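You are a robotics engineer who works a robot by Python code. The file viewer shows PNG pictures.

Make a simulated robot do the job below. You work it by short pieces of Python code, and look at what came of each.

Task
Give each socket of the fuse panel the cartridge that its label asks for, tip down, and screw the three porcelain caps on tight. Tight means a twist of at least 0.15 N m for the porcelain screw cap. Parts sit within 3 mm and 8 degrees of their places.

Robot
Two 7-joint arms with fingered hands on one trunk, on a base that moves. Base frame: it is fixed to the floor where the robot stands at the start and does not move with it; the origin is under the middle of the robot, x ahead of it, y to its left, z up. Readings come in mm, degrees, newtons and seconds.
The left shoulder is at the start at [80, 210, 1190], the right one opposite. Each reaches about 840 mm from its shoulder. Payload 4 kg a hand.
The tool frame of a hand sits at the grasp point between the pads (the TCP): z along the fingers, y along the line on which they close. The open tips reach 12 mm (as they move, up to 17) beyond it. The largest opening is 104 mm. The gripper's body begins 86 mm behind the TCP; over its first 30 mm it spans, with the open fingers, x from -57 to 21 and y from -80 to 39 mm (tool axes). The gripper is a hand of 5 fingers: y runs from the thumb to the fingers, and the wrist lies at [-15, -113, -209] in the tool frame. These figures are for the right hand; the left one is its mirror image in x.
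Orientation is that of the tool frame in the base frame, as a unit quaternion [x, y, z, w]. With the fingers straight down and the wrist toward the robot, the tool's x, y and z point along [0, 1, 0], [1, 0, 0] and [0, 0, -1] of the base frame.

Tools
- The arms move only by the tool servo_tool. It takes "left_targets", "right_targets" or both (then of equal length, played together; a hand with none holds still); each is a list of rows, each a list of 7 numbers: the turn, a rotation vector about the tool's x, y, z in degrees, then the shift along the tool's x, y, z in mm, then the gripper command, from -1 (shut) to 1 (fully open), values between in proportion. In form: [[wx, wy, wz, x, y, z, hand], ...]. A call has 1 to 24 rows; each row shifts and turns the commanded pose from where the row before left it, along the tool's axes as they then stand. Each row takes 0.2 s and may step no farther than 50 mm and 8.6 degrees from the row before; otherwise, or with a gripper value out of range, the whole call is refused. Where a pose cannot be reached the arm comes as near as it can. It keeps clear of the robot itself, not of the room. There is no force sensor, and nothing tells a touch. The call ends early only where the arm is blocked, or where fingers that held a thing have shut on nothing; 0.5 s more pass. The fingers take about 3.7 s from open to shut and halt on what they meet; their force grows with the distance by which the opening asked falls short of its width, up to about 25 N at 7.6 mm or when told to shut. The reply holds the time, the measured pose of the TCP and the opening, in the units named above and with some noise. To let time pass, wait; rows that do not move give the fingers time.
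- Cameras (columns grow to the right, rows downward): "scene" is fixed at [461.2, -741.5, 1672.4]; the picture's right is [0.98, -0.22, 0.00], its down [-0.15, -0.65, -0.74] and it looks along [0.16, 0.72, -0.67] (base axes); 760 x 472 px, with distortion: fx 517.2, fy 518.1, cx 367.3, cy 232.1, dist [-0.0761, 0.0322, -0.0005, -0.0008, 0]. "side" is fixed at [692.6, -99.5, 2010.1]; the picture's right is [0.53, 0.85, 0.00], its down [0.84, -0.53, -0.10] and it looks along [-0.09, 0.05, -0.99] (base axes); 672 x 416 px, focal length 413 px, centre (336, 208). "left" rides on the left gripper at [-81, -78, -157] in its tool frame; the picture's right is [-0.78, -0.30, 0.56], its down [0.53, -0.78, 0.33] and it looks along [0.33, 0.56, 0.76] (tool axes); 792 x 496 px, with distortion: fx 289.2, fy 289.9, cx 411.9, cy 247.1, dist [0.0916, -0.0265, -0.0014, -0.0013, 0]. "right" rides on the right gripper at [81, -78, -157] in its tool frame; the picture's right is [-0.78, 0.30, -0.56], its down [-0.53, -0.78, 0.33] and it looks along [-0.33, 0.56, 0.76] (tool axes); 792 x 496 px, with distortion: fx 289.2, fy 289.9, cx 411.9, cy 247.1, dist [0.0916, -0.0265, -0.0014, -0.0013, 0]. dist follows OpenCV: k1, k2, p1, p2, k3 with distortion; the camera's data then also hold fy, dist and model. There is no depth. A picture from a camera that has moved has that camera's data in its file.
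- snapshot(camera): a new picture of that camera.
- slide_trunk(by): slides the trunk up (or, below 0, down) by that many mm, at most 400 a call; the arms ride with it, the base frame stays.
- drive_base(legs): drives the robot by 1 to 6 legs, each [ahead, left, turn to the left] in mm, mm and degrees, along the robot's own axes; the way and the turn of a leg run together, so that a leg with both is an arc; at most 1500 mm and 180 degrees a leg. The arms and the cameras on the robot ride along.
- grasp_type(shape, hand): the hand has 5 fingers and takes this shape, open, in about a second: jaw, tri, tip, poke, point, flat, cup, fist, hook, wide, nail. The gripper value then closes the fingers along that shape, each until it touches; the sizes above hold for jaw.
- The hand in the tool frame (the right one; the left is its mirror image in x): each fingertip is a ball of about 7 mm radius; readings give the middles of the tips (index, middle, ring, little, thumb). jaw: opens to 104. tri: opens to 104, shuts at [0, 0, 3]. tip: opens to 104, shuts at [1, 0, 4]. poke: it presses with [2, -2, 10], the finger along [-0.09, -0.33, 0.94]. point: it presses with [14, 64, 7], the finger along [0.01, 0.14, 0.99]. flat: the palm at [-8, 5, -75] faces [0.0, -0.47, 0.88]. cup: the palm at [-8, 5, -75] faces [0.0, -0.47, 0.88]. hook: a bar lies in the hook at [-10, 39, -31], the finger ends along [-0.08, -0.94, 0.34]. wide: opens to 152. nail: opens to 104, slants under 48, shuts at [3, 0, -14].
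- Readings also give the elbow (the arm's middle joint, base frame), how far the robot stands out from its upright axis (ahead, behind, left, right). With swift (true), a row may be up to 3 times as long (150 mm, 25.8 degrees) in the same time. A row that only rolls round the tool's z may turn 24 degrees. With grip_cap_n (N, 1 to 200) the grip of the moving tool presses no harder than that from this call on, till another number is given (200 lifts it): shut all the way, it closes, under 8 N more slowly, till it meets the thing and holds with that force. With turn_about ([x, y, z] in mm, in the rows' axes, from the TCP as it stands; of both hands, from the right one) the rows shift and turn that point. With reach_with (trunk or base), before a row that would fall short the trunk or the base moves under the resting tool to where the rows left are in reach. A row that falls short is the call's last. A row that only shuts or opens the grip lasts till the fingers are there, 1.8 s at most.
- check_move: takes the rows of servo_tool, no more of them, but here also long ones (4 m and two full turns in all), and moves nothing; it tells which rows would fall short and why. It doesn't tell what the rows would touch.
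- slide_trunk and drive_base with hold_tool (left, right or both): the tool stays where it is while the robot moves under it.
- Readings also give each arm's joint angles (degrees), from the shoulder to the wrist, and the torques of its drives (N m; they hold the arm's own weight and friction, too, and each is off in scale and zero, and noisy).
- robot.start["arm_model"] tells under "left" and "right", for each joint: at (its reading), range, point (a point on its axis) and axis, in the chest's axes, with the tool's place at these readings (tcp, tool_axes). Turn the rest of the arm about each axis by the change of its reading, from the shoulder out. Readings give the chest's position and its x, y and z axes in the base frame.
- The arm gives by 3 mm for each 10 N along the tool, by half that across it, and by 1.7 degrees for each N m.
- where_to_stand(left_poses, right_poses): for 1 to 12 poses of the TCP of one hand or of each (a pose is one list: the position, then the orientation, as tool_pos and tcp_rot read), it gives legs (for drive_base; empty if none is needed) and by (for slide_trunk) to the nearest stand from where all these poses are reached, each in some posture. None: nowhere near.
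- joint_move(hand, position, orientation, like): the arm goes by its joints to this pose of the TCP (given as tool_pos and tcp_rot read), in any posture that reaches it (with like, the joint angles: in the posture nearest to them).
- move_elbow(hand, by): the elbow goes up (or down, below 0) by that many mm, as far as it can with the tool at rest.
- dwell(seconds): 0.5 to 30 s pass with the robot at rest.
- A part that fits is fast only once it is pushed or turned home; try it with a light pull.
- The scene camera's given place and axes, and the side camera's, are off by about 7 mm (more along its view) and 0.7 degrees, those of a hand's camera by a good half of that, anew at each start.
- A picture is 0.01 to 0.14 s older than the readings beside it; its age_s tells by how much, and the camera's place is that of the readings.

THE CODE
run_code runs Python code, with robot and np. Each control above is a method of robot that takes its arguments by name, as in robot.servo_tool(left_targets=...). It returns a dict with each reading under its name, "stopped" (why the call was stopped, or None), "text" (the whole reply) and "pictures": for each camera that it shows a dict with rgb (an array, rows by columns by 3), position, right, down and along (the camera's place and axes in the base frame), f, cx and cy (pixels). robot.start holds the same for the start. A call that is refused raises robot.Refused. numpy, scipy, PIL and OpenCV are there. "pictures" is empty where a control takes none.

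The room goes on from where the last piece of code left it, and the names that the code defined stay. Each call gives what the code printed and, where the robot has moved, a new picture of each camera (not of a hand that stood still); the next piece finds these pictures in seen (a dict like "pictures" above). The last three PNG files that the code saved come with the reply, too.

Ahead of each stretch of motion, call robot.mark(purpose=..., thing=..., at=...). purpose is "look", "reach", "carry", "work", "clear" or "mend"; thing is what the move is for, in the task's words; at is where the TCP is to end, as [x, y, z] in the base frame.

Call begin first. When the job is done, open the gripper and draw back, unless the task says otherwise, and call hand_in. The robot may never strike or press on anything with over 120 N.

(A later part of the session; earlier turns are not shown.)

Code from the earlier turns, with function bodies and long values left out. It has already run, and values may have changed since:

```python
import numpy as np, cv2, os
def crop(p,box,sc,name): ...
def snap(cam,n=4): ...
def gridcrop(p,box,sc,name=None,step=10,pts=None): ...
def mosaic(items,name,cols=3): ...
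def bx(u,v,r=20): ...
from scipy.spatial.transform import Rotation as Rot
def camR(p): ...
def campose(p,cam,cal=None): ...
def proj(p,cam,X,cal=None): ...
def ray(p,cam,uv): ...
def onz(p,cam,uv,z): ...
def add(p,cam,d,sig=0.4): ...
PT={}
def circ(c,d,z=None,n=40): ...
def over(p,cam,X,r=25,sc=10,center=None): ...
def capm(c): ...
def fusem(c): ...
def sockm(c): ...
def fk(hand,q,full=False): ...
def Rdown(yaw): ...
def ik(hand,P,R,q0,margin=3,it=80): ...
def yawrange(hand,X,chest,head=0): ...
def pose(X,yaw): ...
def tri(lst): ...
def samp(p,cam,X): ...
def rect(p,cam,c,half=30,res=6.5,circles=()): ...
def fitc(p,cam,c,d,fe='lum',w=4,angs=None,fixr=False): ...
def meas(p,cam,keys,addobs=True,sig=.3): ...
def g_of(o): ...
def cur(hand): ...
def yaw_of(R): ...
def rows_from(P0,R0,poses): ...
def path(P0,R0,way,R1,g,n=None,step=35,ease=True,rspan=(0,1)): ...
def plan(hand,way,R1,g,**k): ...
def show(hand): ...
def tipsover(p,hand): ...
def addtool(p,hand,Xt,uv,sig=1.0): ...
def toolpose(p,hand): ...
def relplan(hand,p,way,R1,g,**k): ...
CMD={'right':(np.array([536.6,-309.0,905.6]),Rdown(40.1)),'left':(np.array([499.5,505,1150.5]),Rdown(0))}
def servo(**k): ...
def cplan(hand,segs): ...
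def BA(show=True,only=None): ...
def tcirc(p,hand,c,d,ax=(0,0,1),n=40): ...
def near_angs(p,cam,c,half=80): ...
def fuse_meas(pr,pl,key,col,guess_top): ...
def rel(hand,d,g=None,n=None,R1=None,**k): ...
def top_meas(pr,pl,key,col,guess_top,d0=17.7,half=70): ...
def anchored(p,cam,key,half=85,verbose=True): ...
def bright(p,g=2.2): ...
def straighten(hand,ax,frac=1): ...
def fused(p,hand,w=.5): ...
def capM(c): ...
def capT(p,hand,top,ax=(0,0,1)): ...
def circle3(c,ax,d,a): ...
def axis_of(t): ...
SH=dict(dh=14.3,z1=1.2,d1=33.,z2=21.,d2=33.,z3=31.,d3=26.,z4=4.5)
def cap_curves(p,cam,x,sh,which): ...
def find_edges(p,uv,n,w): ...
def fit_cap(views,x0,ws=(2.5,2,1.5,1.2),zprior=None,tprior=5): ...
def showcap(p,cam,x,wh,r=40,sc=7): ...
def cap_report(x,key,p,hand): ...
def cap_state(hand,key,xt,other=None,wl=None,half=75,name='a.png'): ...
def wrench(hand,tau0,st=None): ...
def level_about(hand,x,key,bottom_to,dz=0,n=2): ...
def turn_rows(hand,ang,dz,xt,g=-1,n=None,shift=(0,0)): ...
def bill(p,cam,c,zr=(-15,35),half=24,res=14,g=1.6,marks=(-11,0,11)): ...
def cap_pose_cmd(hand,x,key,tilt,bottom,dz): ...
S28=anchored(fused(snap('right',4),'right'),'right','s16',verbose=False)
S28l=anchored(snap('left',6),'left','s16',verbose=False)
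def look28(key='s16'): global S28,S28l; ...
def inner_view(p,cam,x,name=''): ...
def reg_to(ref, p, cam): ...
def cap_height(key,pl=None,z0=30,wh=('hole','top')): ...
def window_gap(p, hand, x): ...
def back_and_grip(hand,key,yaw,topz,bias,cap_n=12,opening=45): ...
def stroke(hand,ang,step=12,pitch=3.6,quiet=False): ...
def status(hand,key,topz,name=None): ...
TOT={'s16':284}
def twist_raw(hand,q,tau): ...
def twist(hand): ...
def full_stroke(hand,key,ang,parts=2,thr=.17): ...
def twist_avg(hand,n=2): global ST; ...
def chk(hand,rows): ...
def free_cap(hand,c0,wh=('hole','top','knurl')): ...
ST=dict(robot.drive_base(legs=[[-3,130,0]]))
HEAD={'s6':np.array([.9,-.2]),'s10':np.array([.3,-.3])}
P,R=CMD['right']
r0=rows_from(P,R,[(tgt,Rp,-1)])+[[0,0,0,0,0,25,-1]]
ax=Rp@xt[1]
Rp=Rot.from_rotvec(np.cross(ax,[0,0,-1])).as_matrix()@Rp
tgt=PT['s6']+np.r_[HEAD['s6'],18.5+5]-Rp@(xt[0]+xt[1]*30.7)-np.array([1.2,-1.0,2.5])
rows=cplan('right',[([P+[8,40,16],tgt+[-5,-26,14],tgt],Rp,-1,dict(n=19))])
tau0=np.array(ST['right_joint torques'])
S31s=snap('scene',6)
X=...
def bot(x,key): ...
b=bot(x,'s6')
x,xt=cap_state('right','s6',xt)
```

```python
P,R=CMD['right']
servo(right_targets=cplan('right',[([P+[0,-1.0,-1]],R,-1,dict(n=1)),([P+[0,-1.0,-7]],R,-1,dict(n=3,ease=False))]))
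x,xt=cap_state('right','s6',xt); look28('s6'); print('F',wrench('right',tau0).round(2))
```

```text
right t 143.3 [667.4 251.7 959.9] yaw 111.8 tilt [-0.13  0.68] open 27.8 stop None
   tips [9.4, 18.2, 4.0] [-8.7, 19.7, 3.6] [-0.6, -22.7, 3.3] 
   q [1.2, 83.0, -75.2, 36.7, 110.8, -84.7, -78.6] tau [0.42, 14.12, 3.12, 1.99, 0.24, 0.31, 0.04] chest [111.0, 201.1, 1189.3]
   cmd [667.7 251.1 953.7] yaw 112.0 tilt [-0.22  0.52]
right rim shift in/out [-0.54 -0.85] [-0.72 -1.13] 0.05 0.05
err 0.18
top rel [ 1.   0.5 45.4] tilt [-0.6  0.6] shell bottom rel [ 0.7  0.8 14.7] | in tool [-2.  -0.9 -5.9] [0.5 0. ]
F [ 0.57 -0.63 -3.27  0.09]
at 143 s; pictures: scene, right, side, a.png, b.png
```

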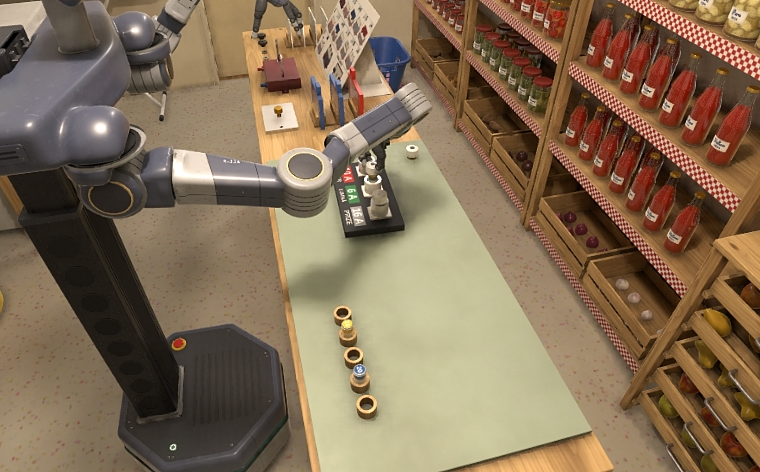

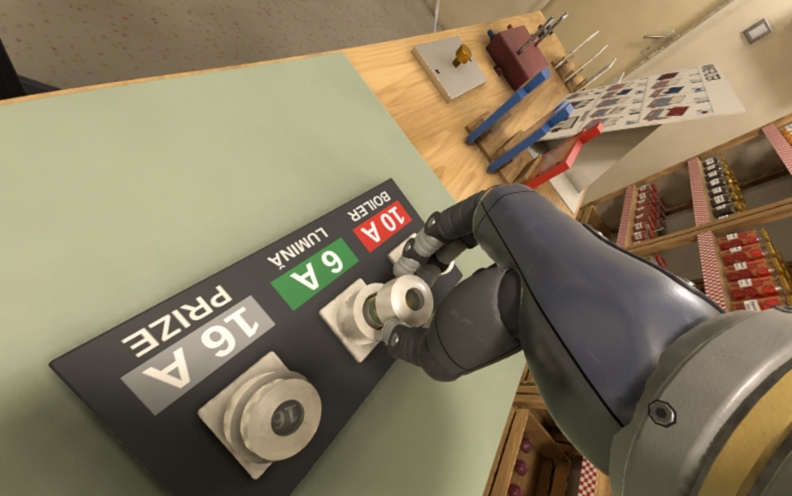

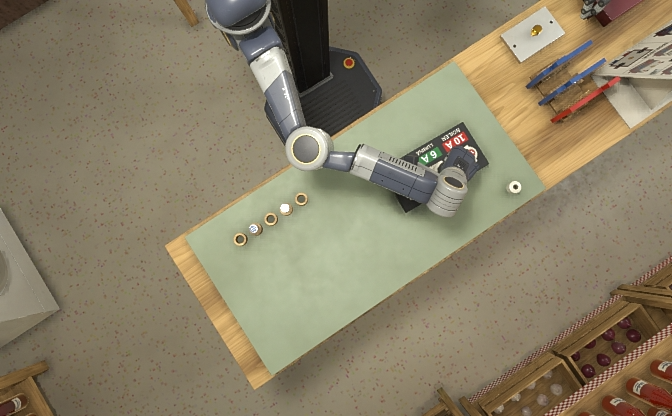

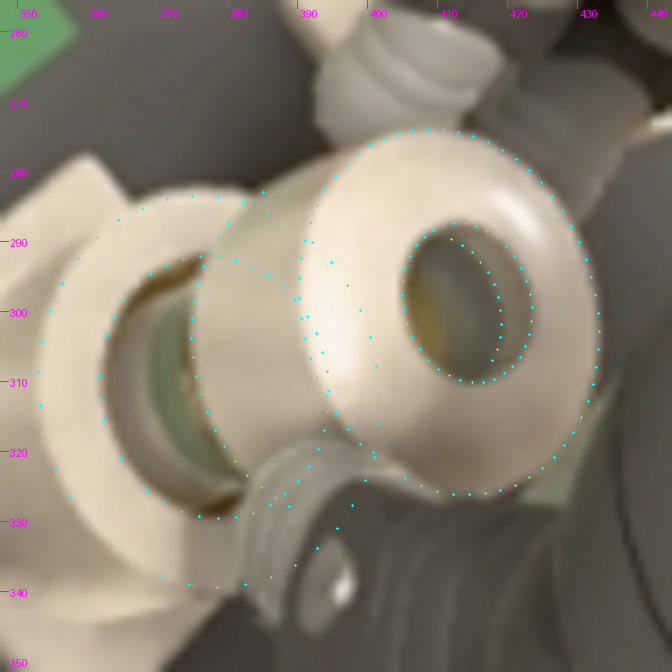

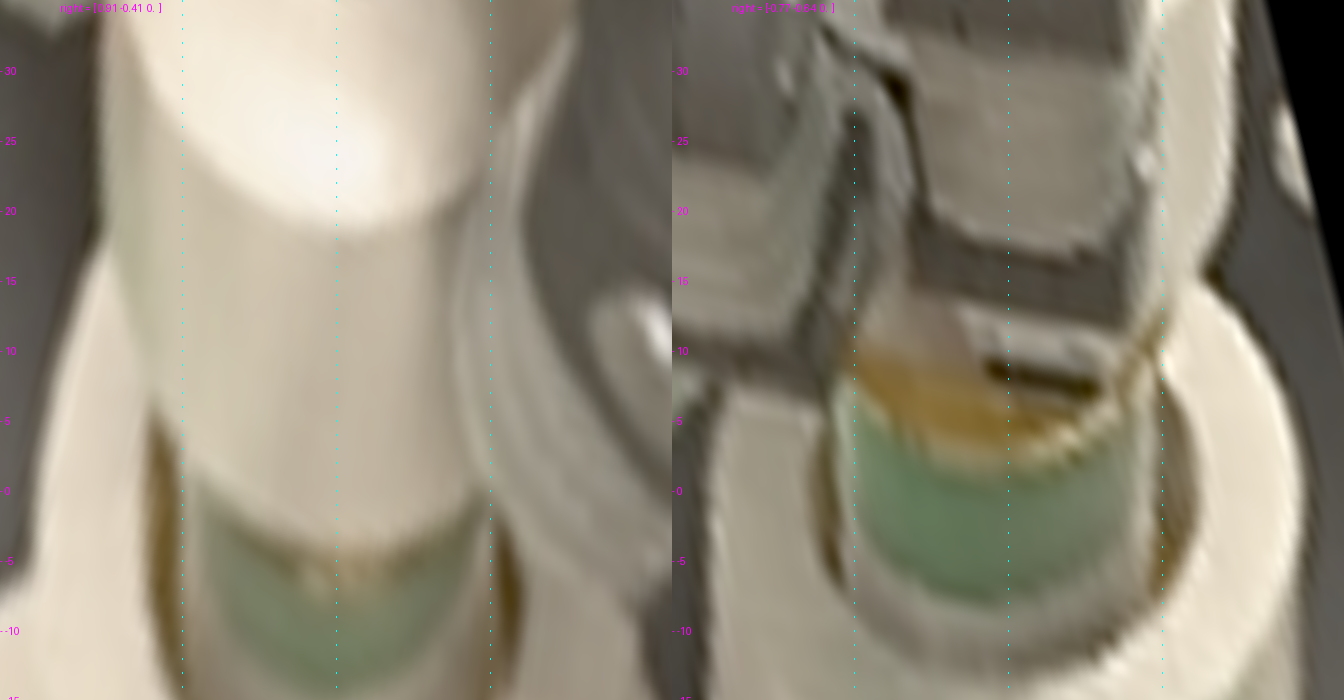

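```python
Pc=CMD['right'][0].copy()
servo(right_targets=rel('right',[-3.9,2.3,-1.0],n=4,ease=False))
x,xt=cap_state('right','s6',xt); look28('s6'); print('F',wrench('right',tau0).round(2))
```

```text
right t 145.1 [664.2 253.3 958.3] yaw 111.8 tilt [-0.11  0.56] open 27.4 stop None
   tips [8.3, 18.2, 4.8] [-9.2, 18.6, 3.5] [-0.6, -22.7, 3.3] 
   q [2.1, 83.1, -77.3, 38.7, 112.3, -83.4, -77.7] tau [-0.27, 15.52, 4.49, 2.35, 0.88, 0.27, 0.09] chest [111.6, 200.9, 1189.4]
   cmd [663.8 253.4 952.7] yaw 112.0 tilt [-0.22  0.52]
right rim shift in/out [-0.15  0.28] [-0.27 -0.07] 0.1 0.06
err 0.1
top rel [-3.6  0.7 44. ] tilt [1.5 0.1] shell bottom rel [-2.7  0.7 13.3] | in tool [-1.8 -1.  -5.9] [-1.3 -1.2]
F [-0.24  0.03  0.46  0.1 ]
at 145 s; pictures: scene, right, side, a.png, b.png
```

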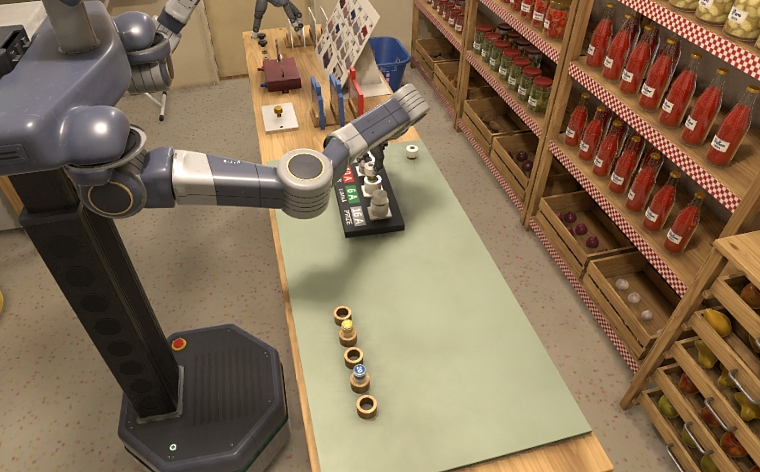

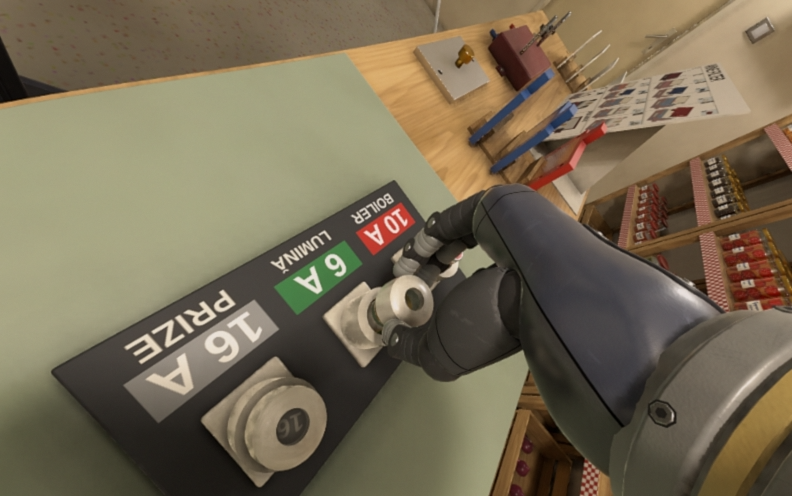

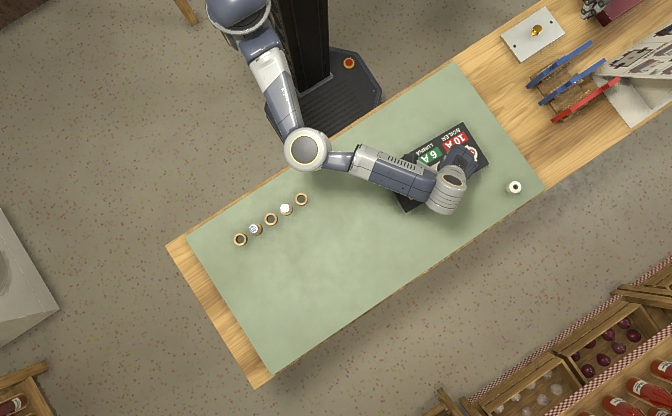

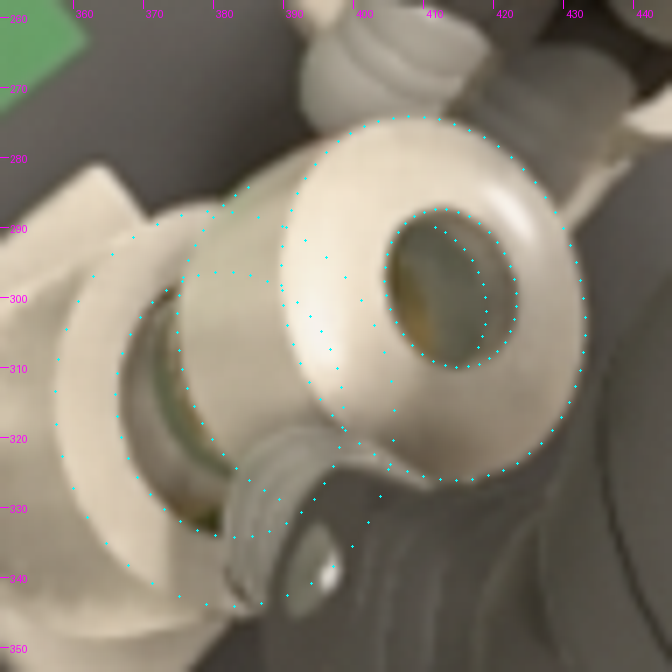

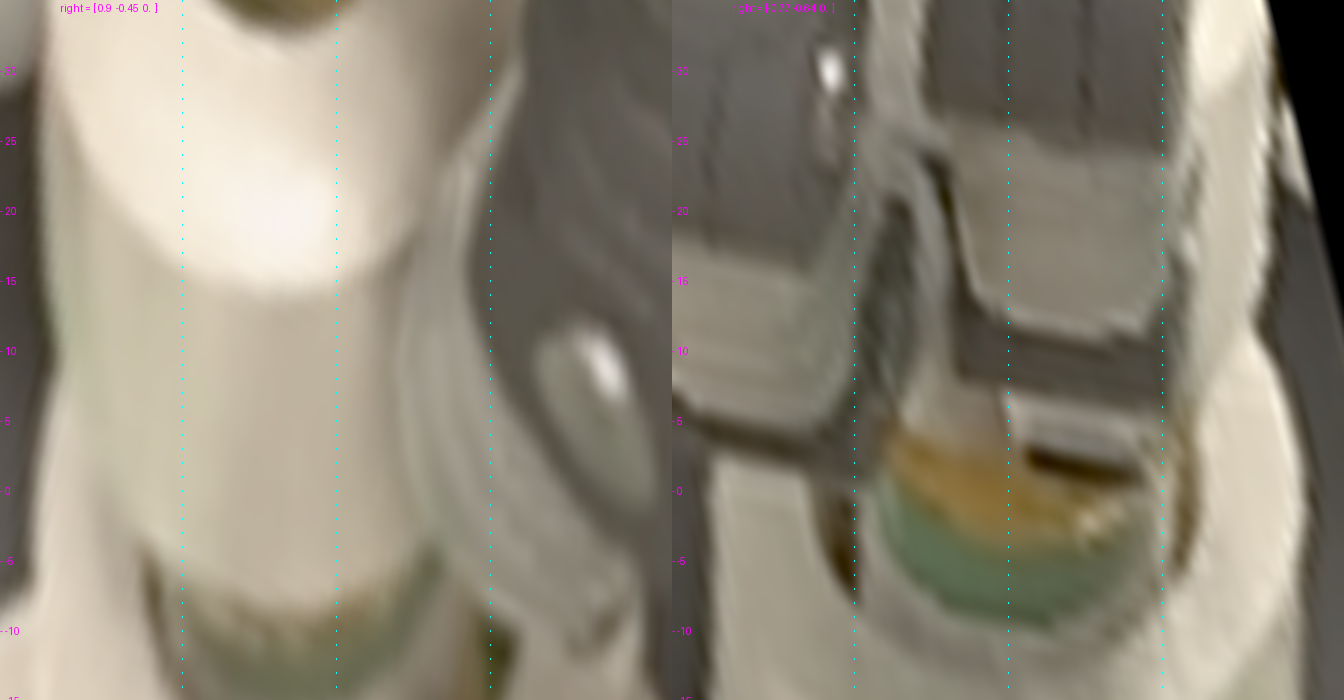

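```python
P,R=CMD['right']; R1=straighten('right',axis_of([.5,.1]))
servo(right_targets=cplan('right',[([P+[.8,-.3,-4]],R,-1,dict(n=1)),([P+[3.1,-1.5,-8]],R1,-1,dict(n=2,ease=False))]))
x,xt=cap_state('right','s6',xt); look28('s6'); print('F',wrench('right',tau0).round(2))
```

```text
right t 146.0 [666.9 251.5 949.4] yaw 111.8 tilt [-0.11  0.56] open 27.4 stop None
   tips [8.3, 18.2, 4.8] [-9.2, 18.6, 3.5] [-0.6, -22.7, 3.3] 
   q [1.5, 82.4, -77.1, 37.0, 112.0, -83.4, -79.2] tau [0.34, 15.83, 4.37, 1.96, 0.81, 0.3, 0.06] chest [111.5, 201.0, 1189.4]
   cmd [666.9 251.9 944.7] yaw 112.0 tilt [-0.72  0.42]
right rim shift in/out [-0.45 -0.04] [-0.54 -0.4 ] 0.1 0.04
err 0.1
top rel [-0.3 -0.7 35.3] tilt [ 1.  -0.5] shell bottom rel [ 0.3 -1.   4.5] | in tool [-1.6 -1.2 -6.3] [-0.7 -1.5]
F [ 0.34 -0.6   1.09  0.12]
at 146 s; pictures: scene, right, side, a.png, b.png
```

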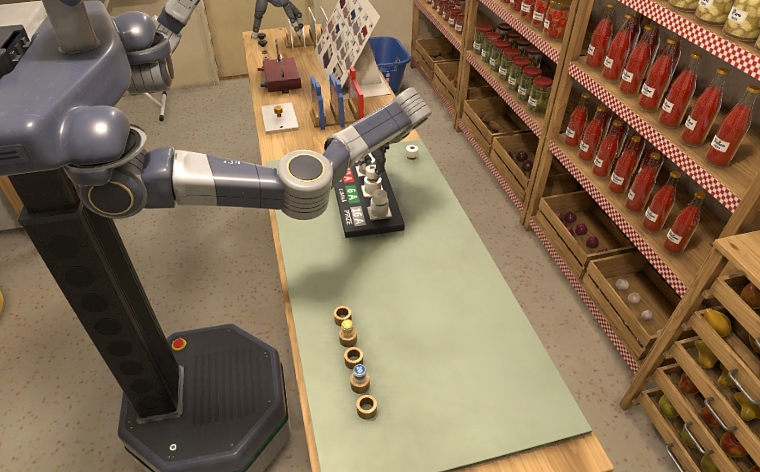

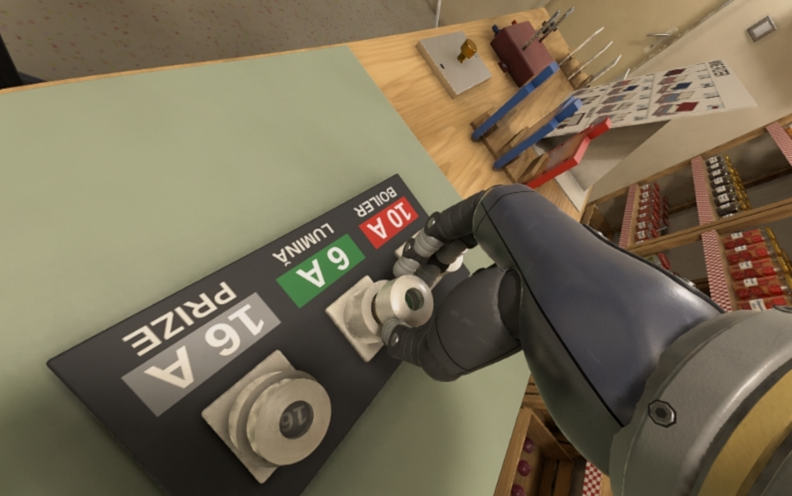

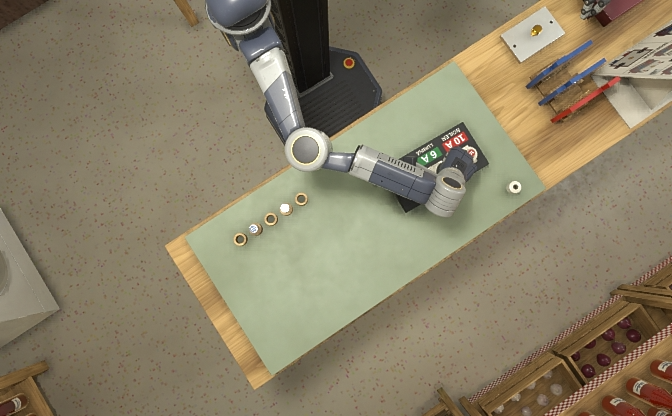

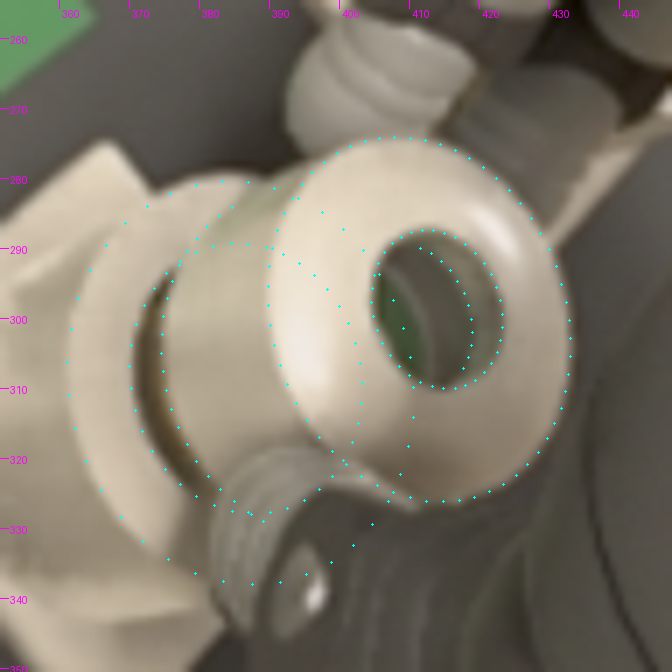

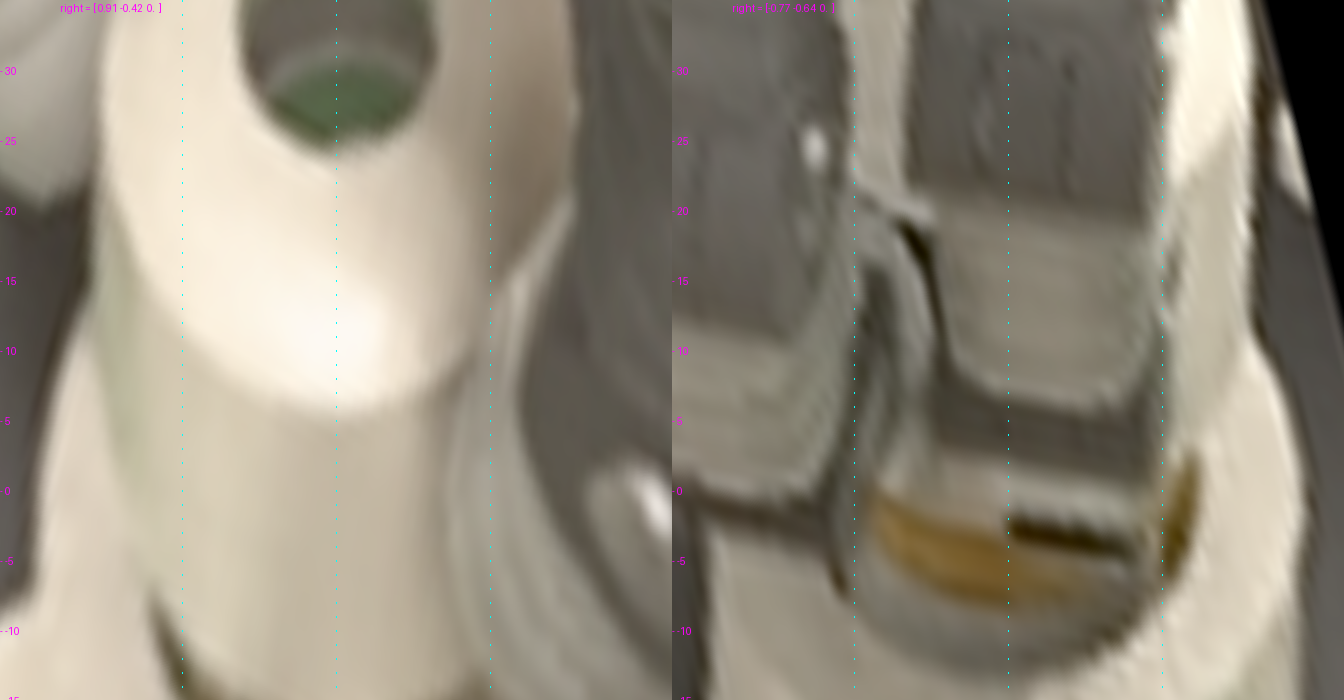

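```python
servo(right_targets=rel('right',[0,0.5,-7.5],n=3,ease=False))
x,xt=cap_state('right','s6',xt); look28('s6'); print('F',wrench('right',tau0).round(2), window_gap(S28,'right',x))
```

```text
right t 147.3 [667.9 250.9 946.6] yaw 111.7 tilt [-0.56  0.48] open 27.8 stop None
   tips [9.1, 17.3, 3.3] [-9.2, 18.6, 3.5] [-0.6, -23.5, 3.2] 
   q [0.6, 82.1, -76.9, 35.4, 111.8, -83.7, -79.7] tau [-1.49, 12.79, 1.78, 1.69, 0.17, 0.33, -0.07] chest [109.1, 201.0, 1189.5]
   cmd [666.9 252.4 937.2] yaw 112.0 tilt [-0.72  0.42]
right rim shift in/out [ 0.18 -0.68] [ 0.2  -1.03] 0.09 0.03
err 0.1
top rel [ 0.3 -0.1 33.1] tilt [-0.6 -0.5] shell bottom rel [-0.1 -0.4  2.3] | in tool [-1.7 -1.5 -7.4] [ 0.5 -1. ]
F [-0.13  1.43 -7.64  0.21] 14.349999999999966
at 147 s; pictures: scene, right, side, a.png, b.png
```

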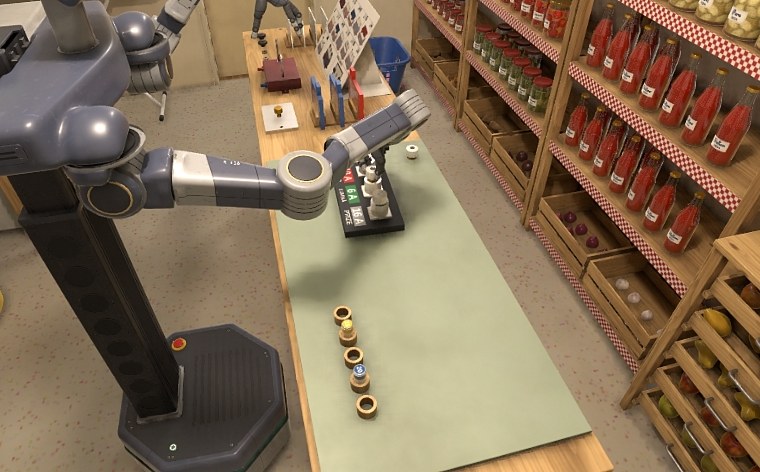

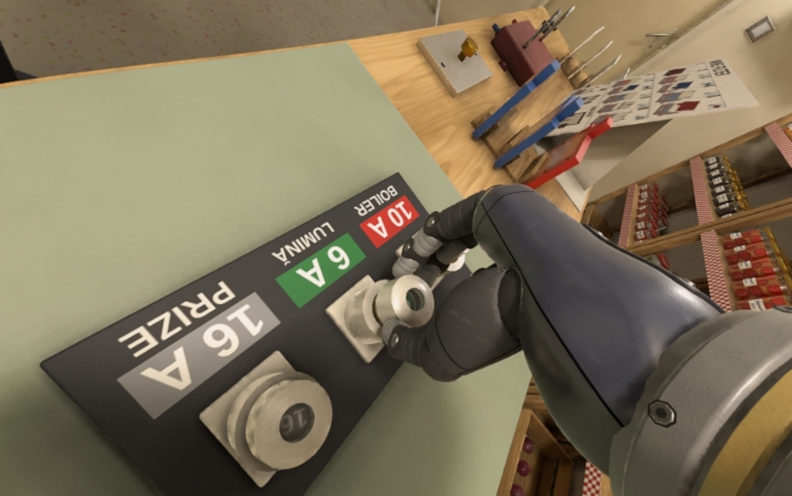

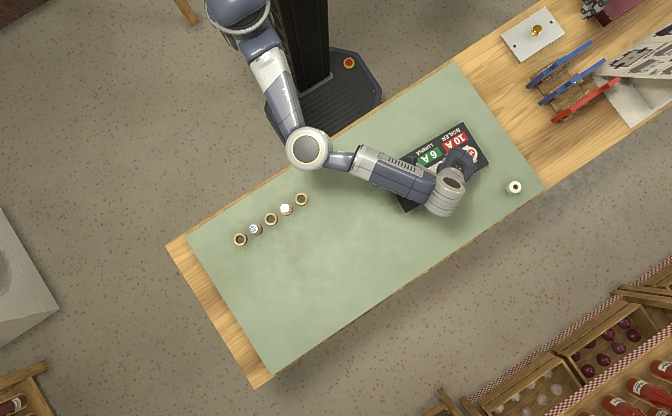

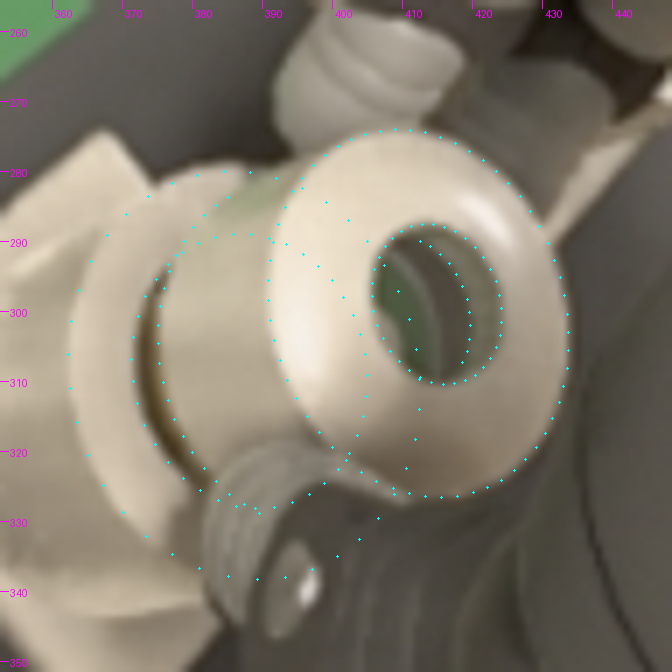

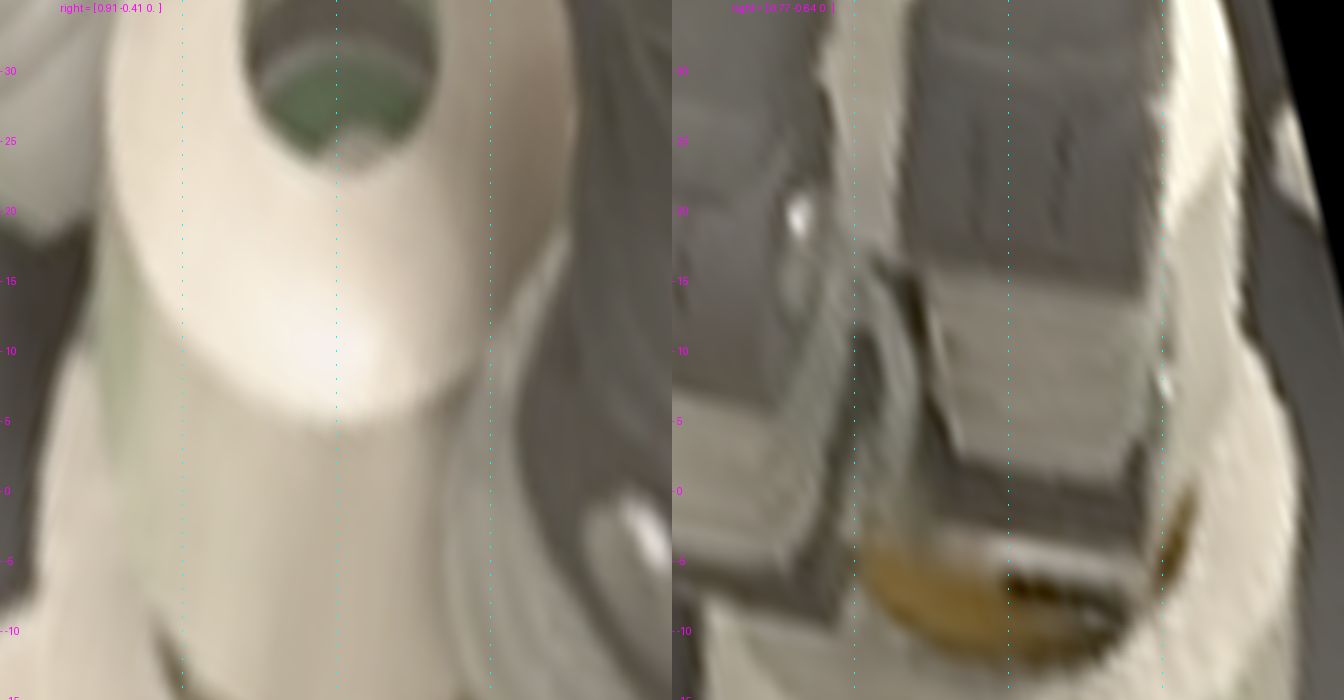

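```python
robot.mark(purpose='work',thing='porcelain cap',at=[669,252,938])
rows=turn_rows('right',-187,0.3,(np.array([-1.6,-1.1,-7]),np.array([0,-.017,1])),n=22)
servo(right_targets=rows); TOT['s6']=187
i2,g=status('right','s6',30); i2.save('a.png'); print(twist('right'))
P,R=CMD['right']; print('cmd axis',P+R@[-1.6,-1.2,4]-PT['s6'])
```

```text
right t 152.0 [672.  251.8 943.8] yaw -75.1 tilt [ 1.21 -0.42] open 27.5 stop None
   tips [9.1, 17.3, 3.3] [-9.2, 18.6, 3.5] [-0.6, -23.5, 3.2] 
   q [-25.0, 87.5, -93.7, 30.6, 61.9, -109.2, 126.9] tau [0.31, 12.8, 1.86, 0.11, 0.05, -0.73, -0.04] chest [110.3, 202.4, 1187.1]
   cmd [670.6 251.  937.5] yaw -75.0 tilt [ 0.66 -0.5 ]
  cap [ 0.6  0.2 30. ] tilt [ 0.3 -0.1] err 0.14 in tool [-1.5 -1.4 -6.6] gap 11.75 tau7 -0.04
-0.01679020814895822
cmd axis [-0.35298589 -0.55289226 12.98792934]
at 152 s; pictures: scene, right, side, a.png
```

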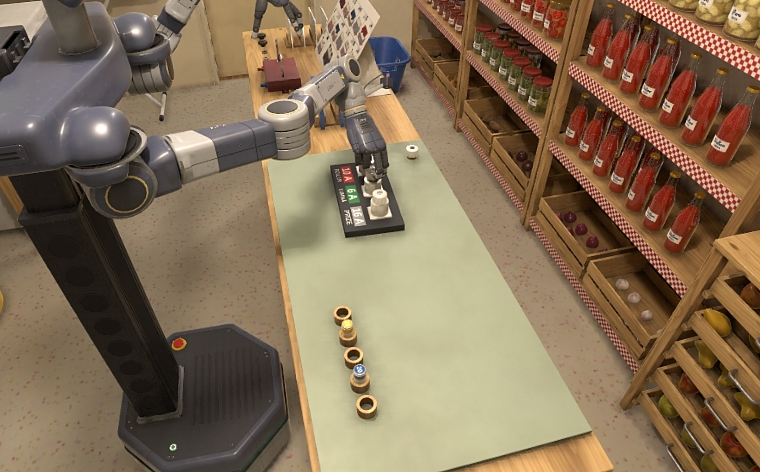

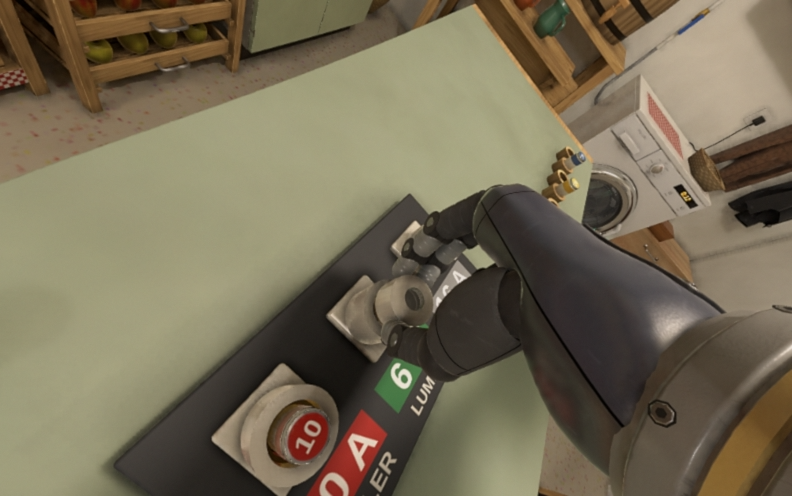

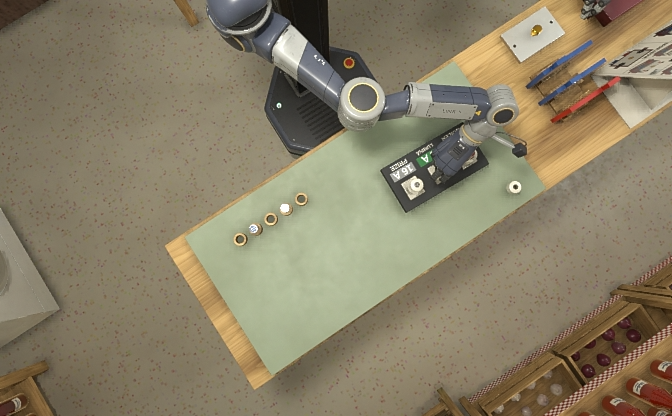

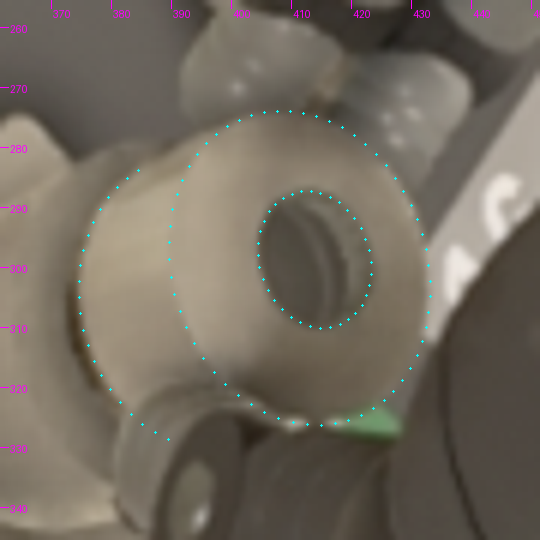

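```python
BIAS_R=[0.7,0.2,3.2]
ims=[]
for k in range(3):
    tz=31.8-TOT['s6']/100
    back_and_grip('right','s6',114,tz,BIAS_R)
    if ST['stopped'] or abs(yaw_of(cur('right')[1])-114)>2: break
    hit=full_stroke('right','s6',190,parts=1,thr=.2)
    im,g=status('right','s6',31.8-TOT['s6']/100); ims.append(im); print(ST['right_joint angles'])
    if hit: break
mosaic(ims,'a.png')
```

```text
right t 157.1 [668.4 250.9 946.1] yaw 113.9 tilt [0.29 0.3 ] open 28.1 stop None
   tips [9.7, 18.5, 4.3] [-9.2, 19.8, 4.6] [-0.6, -23.5, 3.2] 
   q [0.1, 82.3, -76.5, 34.9, 111.0, -84.7, -81.8] tau [-0.19, 16.16, 4.02, 2.29, 0.8, 0.14, 0.08] chest [110.9, 201.0, 1189.8]
   cmd [668.5 252.1 941.2] yaw 114.0 tilt [-0. -0.]
  tot 377 twist -0.01 yaw -76.3/-76.0 d [3.  0.  5.5] tau [-0.76, 15.8, 2.01, 0.18, -0.5, -1.32, 0.0] tips [9.7, 18.5, 4.3] [-8.4, 18.8, 4.3] [1.4, -21.8, 3.4] None
  cap [ 1.4  0.1 29.1] tilt [ 0.1 -0.4] err 0.18 in tool [ 0.1 -0.6 -5.4] gap 10.20 tau7 0.0
[-25.6, 87.4, -94.4, 29.2, 63.2, -109.4, 127.5]
right t 166.9 [668.3 251.7 943.3] yaw 113.7 tilt [0.2  0.16] open 25.8 stop None
   tips [9.4, 18.5, 3.6] [-9.2, 20.2, 4.2] [0.0, -22.0, 3.4] 
   q [0.0, 82.1, -77.2, 34.4, 111.7, -84.3, -82.0] tau [1.12, 16.95, 3.9, 1.21, 0.34, 0.37, 0.0] chest [111.0, 201.1, 1192.0]
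   cmd [668.5 252.1 939.3] yaw 114.0 tilt [ 0. -0.]
  tot 567 twist -0.01 yaw -76.7/-76.0 d [ 3.4 -1.   5. ] tau [-0.57, 16.76, 1.97, 0.08, -0.6, -1.11, 0.03] tips [8.5, 17.5, 3.6] [-8.5, 18.4, 4.3] [-0.4, -23.1, 3.2] None
  cap [ 1.5  1.4 27.8] tilt [ 0.1 -0.5] err 0.14 in tool [-1.  -1.9 -5.7] gap 15.95 tau7 0.03
[-25.8, 88.1, -97.3, 28.7, 66.2, -108.4, 127.6]
right t 175.6 [669.8 251.1 943.3] yaw 113.5 tilt [0.43 0.21] open 25.7 stop None
   tips [8.7, 19.6, 3.8] [-7.8, 21.0, 3.6] [0.2, -21.8, 2.8] 
   q [-0.1, 81.9, -76.0, 34.4, 110.4, -84.6, -81.9] tau [-0.22, 16.56, 3.88, 1.71, 0.78, 0.24, 0.04] chest [111.1, 200.8, 1189.5]
   cmd [668.5 252.1 937.4] yaw 114.0 tilt [ 0. -0.]
  tot 757 twist -0.02 yaw -76.7/-76.0 d [1.2 0.  4.5] tau [-0.21, 15.95, 1.91, 0.46, -0.62, -1.3, 0.01] tips [7.4, 19.2, 3.3] [-9.6, 19.2, 3.6] [0.2, -21.8, 2.8] None
  cap [ 0.2  0.  24.4] tilt [ 0.2 -0.4] err 0.23 in tool [-0.1 -0.8 -4.5] gap 13.95 tau7 0.01
[-25.3, 85.7, -91.0, 29.4, 59.6, -109.3, 127.8]
at 179 s; pictures: scene, right, side, a.png
```

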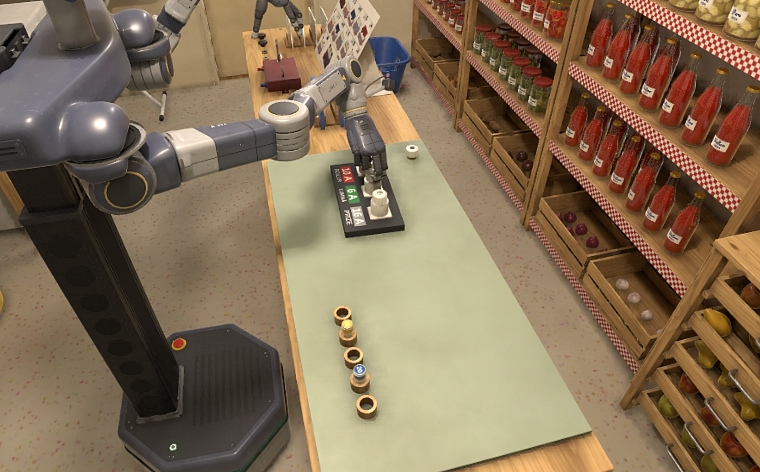

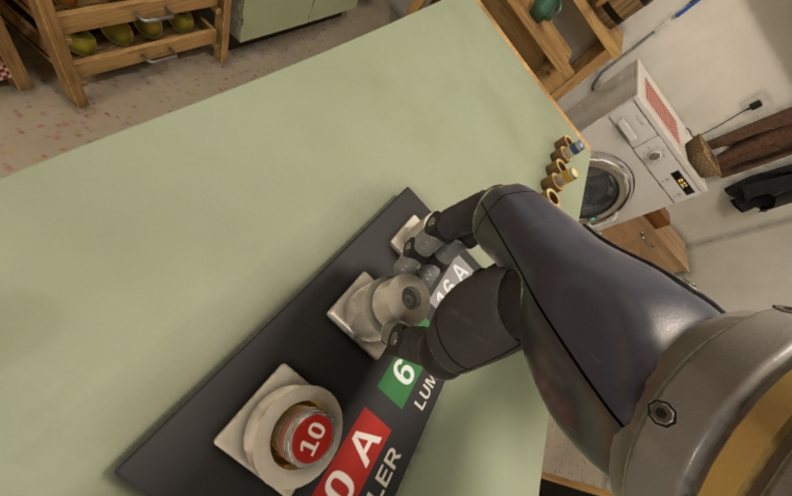

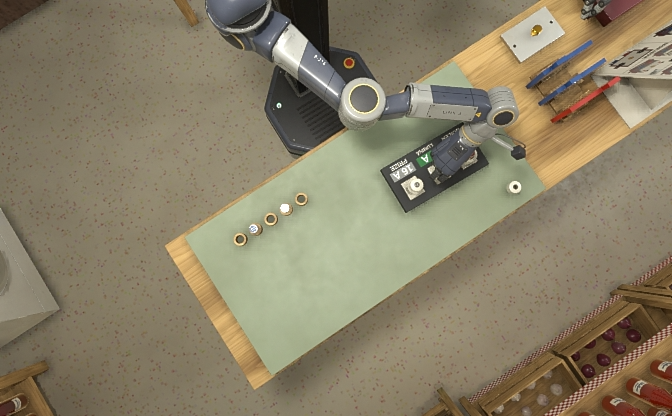

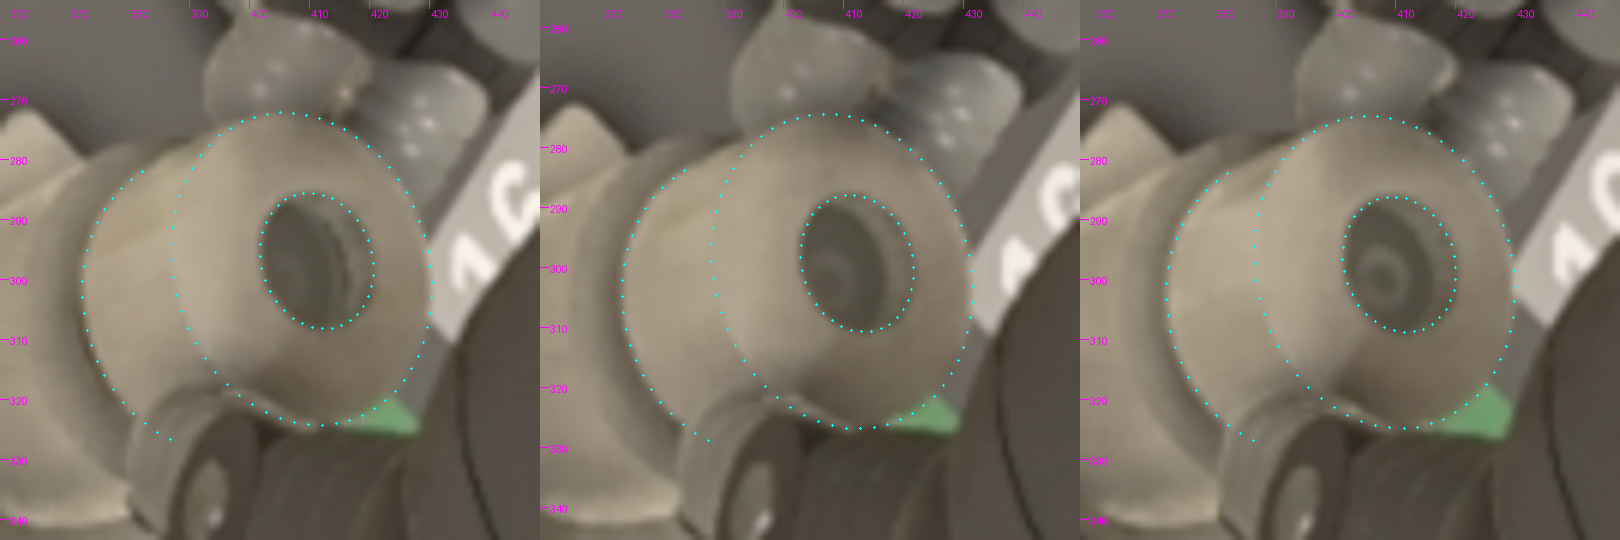

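```python
BIAS_R=[0.9,0.0,4.2]
back_and_grip('right','s6',118,24.3,BIAS_R,cap_n=20)
hit=full_stroke('right','s6',132,parts=1,thr=.27)
while not hit and yaw_of(CMD['right'][1])>-75:
    hit=full_stroke('right','s6',11,parts=1,thr=.27)
print(hit); twist_avg('right',1)
im,g=status('right','s6',23); im.save('a.png')
```

```text
right t 184.7 [669.  251.  938.8] yaw 117.4 tilt [ 0.28 -0.17] open 27.0 stop None
   tips [9.5, 18.7, 2.6] [-9.5, 20.1, 4.2] [-0.2, -21.1, 2.8] 
   q [-2.4, 81.9, -76.8, 30.2, 111.2, -86.8, -87.2] tau [0.02, 16.72, 3.52, 2.32, 0.79, 0.16, 0.12] chest [111.5, 201.2, 1195.6]
   cmd [668.3 252.3 934.6] yaw 118.0 tilt [ 0. -0.]
  tot 889 twist -0.03 yaw -14.5/-14.0 d [1.6 0.1 4.9] tau [1.06, 14.4, 4.04, -1.1, -1.11, -0.78, -0.01] tips [9.0, 19.1, 2.9] [-9.5, 20.1, 4.2] [-0.2, -21.1, 2.8] None
  tot 900 twist -0.01 yaw -25.4/-25.0 d [1.8 0.4 4.9] tau [1.48, 14.8, 3.58, -1.01, -1.24, -0.89, 0.03] tips [9.0, 19.1, 2.9] [-8.9, 18.8, 3.5] [-0.2, -21.1, 2.8] None
  tot 911 twist 0.03 yaw -36.3/-36.0 d [1.9 0.4 5. ] tau [1.05, 15.05, 3.7, -0.83, -1.1, -1.36, 0.02] tips [9.0, 19.1, 2.9] [-8.9, 18.8, 3.5] [-0.2, -21.1, 2.8] None
  tot 922 twist 0.09 yaw -47.5/-47.0 d [3.  0.3 6.1] tau [1.4, 15.28, 2.88, -0.68, -0.85, -1.85, 0.02] tips [9.6, 18.1, 3.9] [-9.0, 19.3, 4.5] [-2.0, -21.3, 3.1] None
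  tot 933 twist 0.29 yaw -58.1/-58.0 d [4.1 0.2 6.3] tau [1.57, 15.46, 2.68, 0.44, -0.35, -2.21, 0.12] tips [8.6, 17.5, 4.3] [-8.1, 19.8, 4.1] [-5.7, -20.9, 3.7] None
True
twist [0.29 0.28] mean 0.28 tips [8.5, 18.2, 4.2] [-8.1, 19.8, 4.1] [-4.6, -21.2, 3.0]
  cap [ 0.8  1.1 24.6] tilt [-0.1 -0.1] err 0.18 in tool [-1.5 -0.7 -5.8] gap 13.15 tau7 0.12
at 191 s; pictures: scene, right, side, a.png
```

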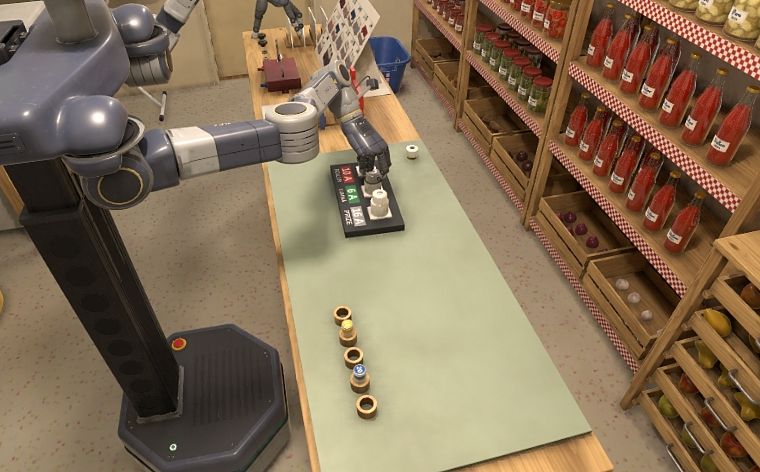

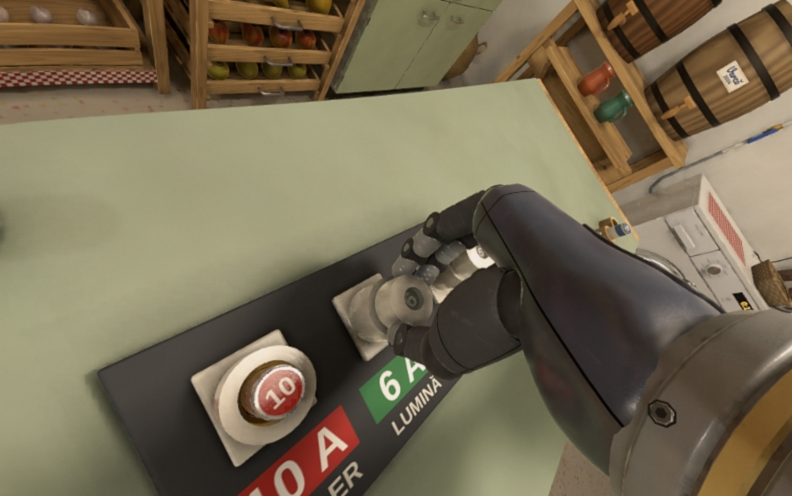

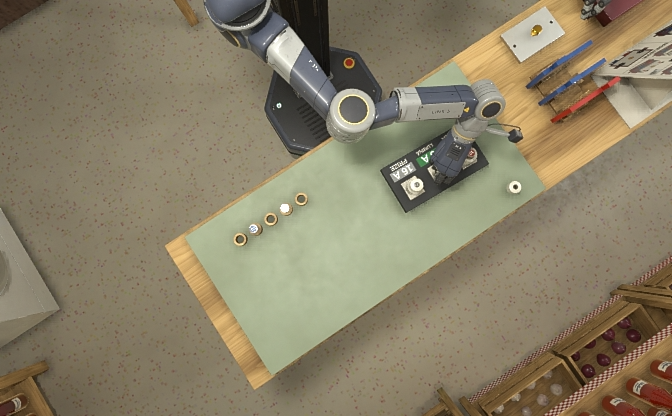

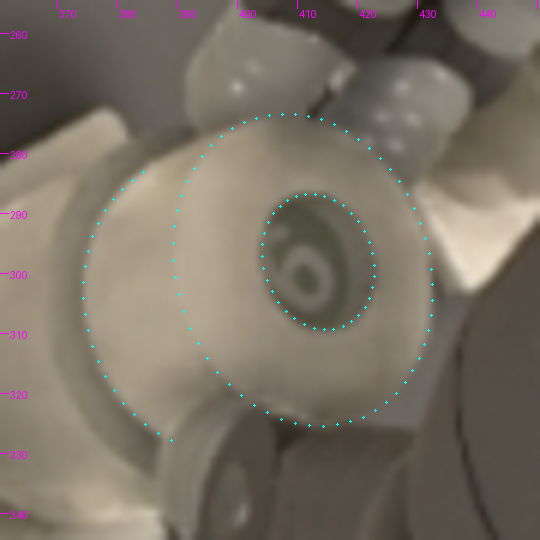

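```python
servo(right_targets=[[0,0,7,0,0,0,-1]],grip_cap_n=22)
twist_avg('right',1)
S40=snap('right',4); a=anchored(S40,'right','s10',180); c=fitc(a,'right',PT['s10']+[0,0,18.55],17.7,'red',w=3); print(c[0]-PT['s10'],c[1:])
```

```text
right t 191.5 [670.7 252.5 937.9] yaw -65.0 tilt [ 0.88 -0.27] open 21.5 stop None
   tips [8.5, 18.2, 4.2] [-8.1, 19.8, 4.1] [-4.6, -21.2, 3.0] 
   q [-20.7, 85.7, -95.3, 40.2, 60.1, -104.6, 124.1] tau [0.84, 15.54, 2.56, 0.35, -0.11, -2.05, 0.14] chest [112.0, 203.0, 1205.9]
   cmd [668.3 252.3 932.8] yaw -65.0 tilt [ 0. -0.]
twist [0.31 0.32] mean 0.32 tips [8.5, 18.2, 4.2] [-8.1, 19.8, 4.1] [-4.2, -21.8, 3.8]
right rim shift in/out [0.44 1.1 ] [-0.19  0.28] 0.1 0.4
[-0.2836308  -0.42373336 18.55      ] (np.float64(17.751076238926142), np.float64(0.0018948689371541187))
at 192 s; pictures: scene, right, side
```

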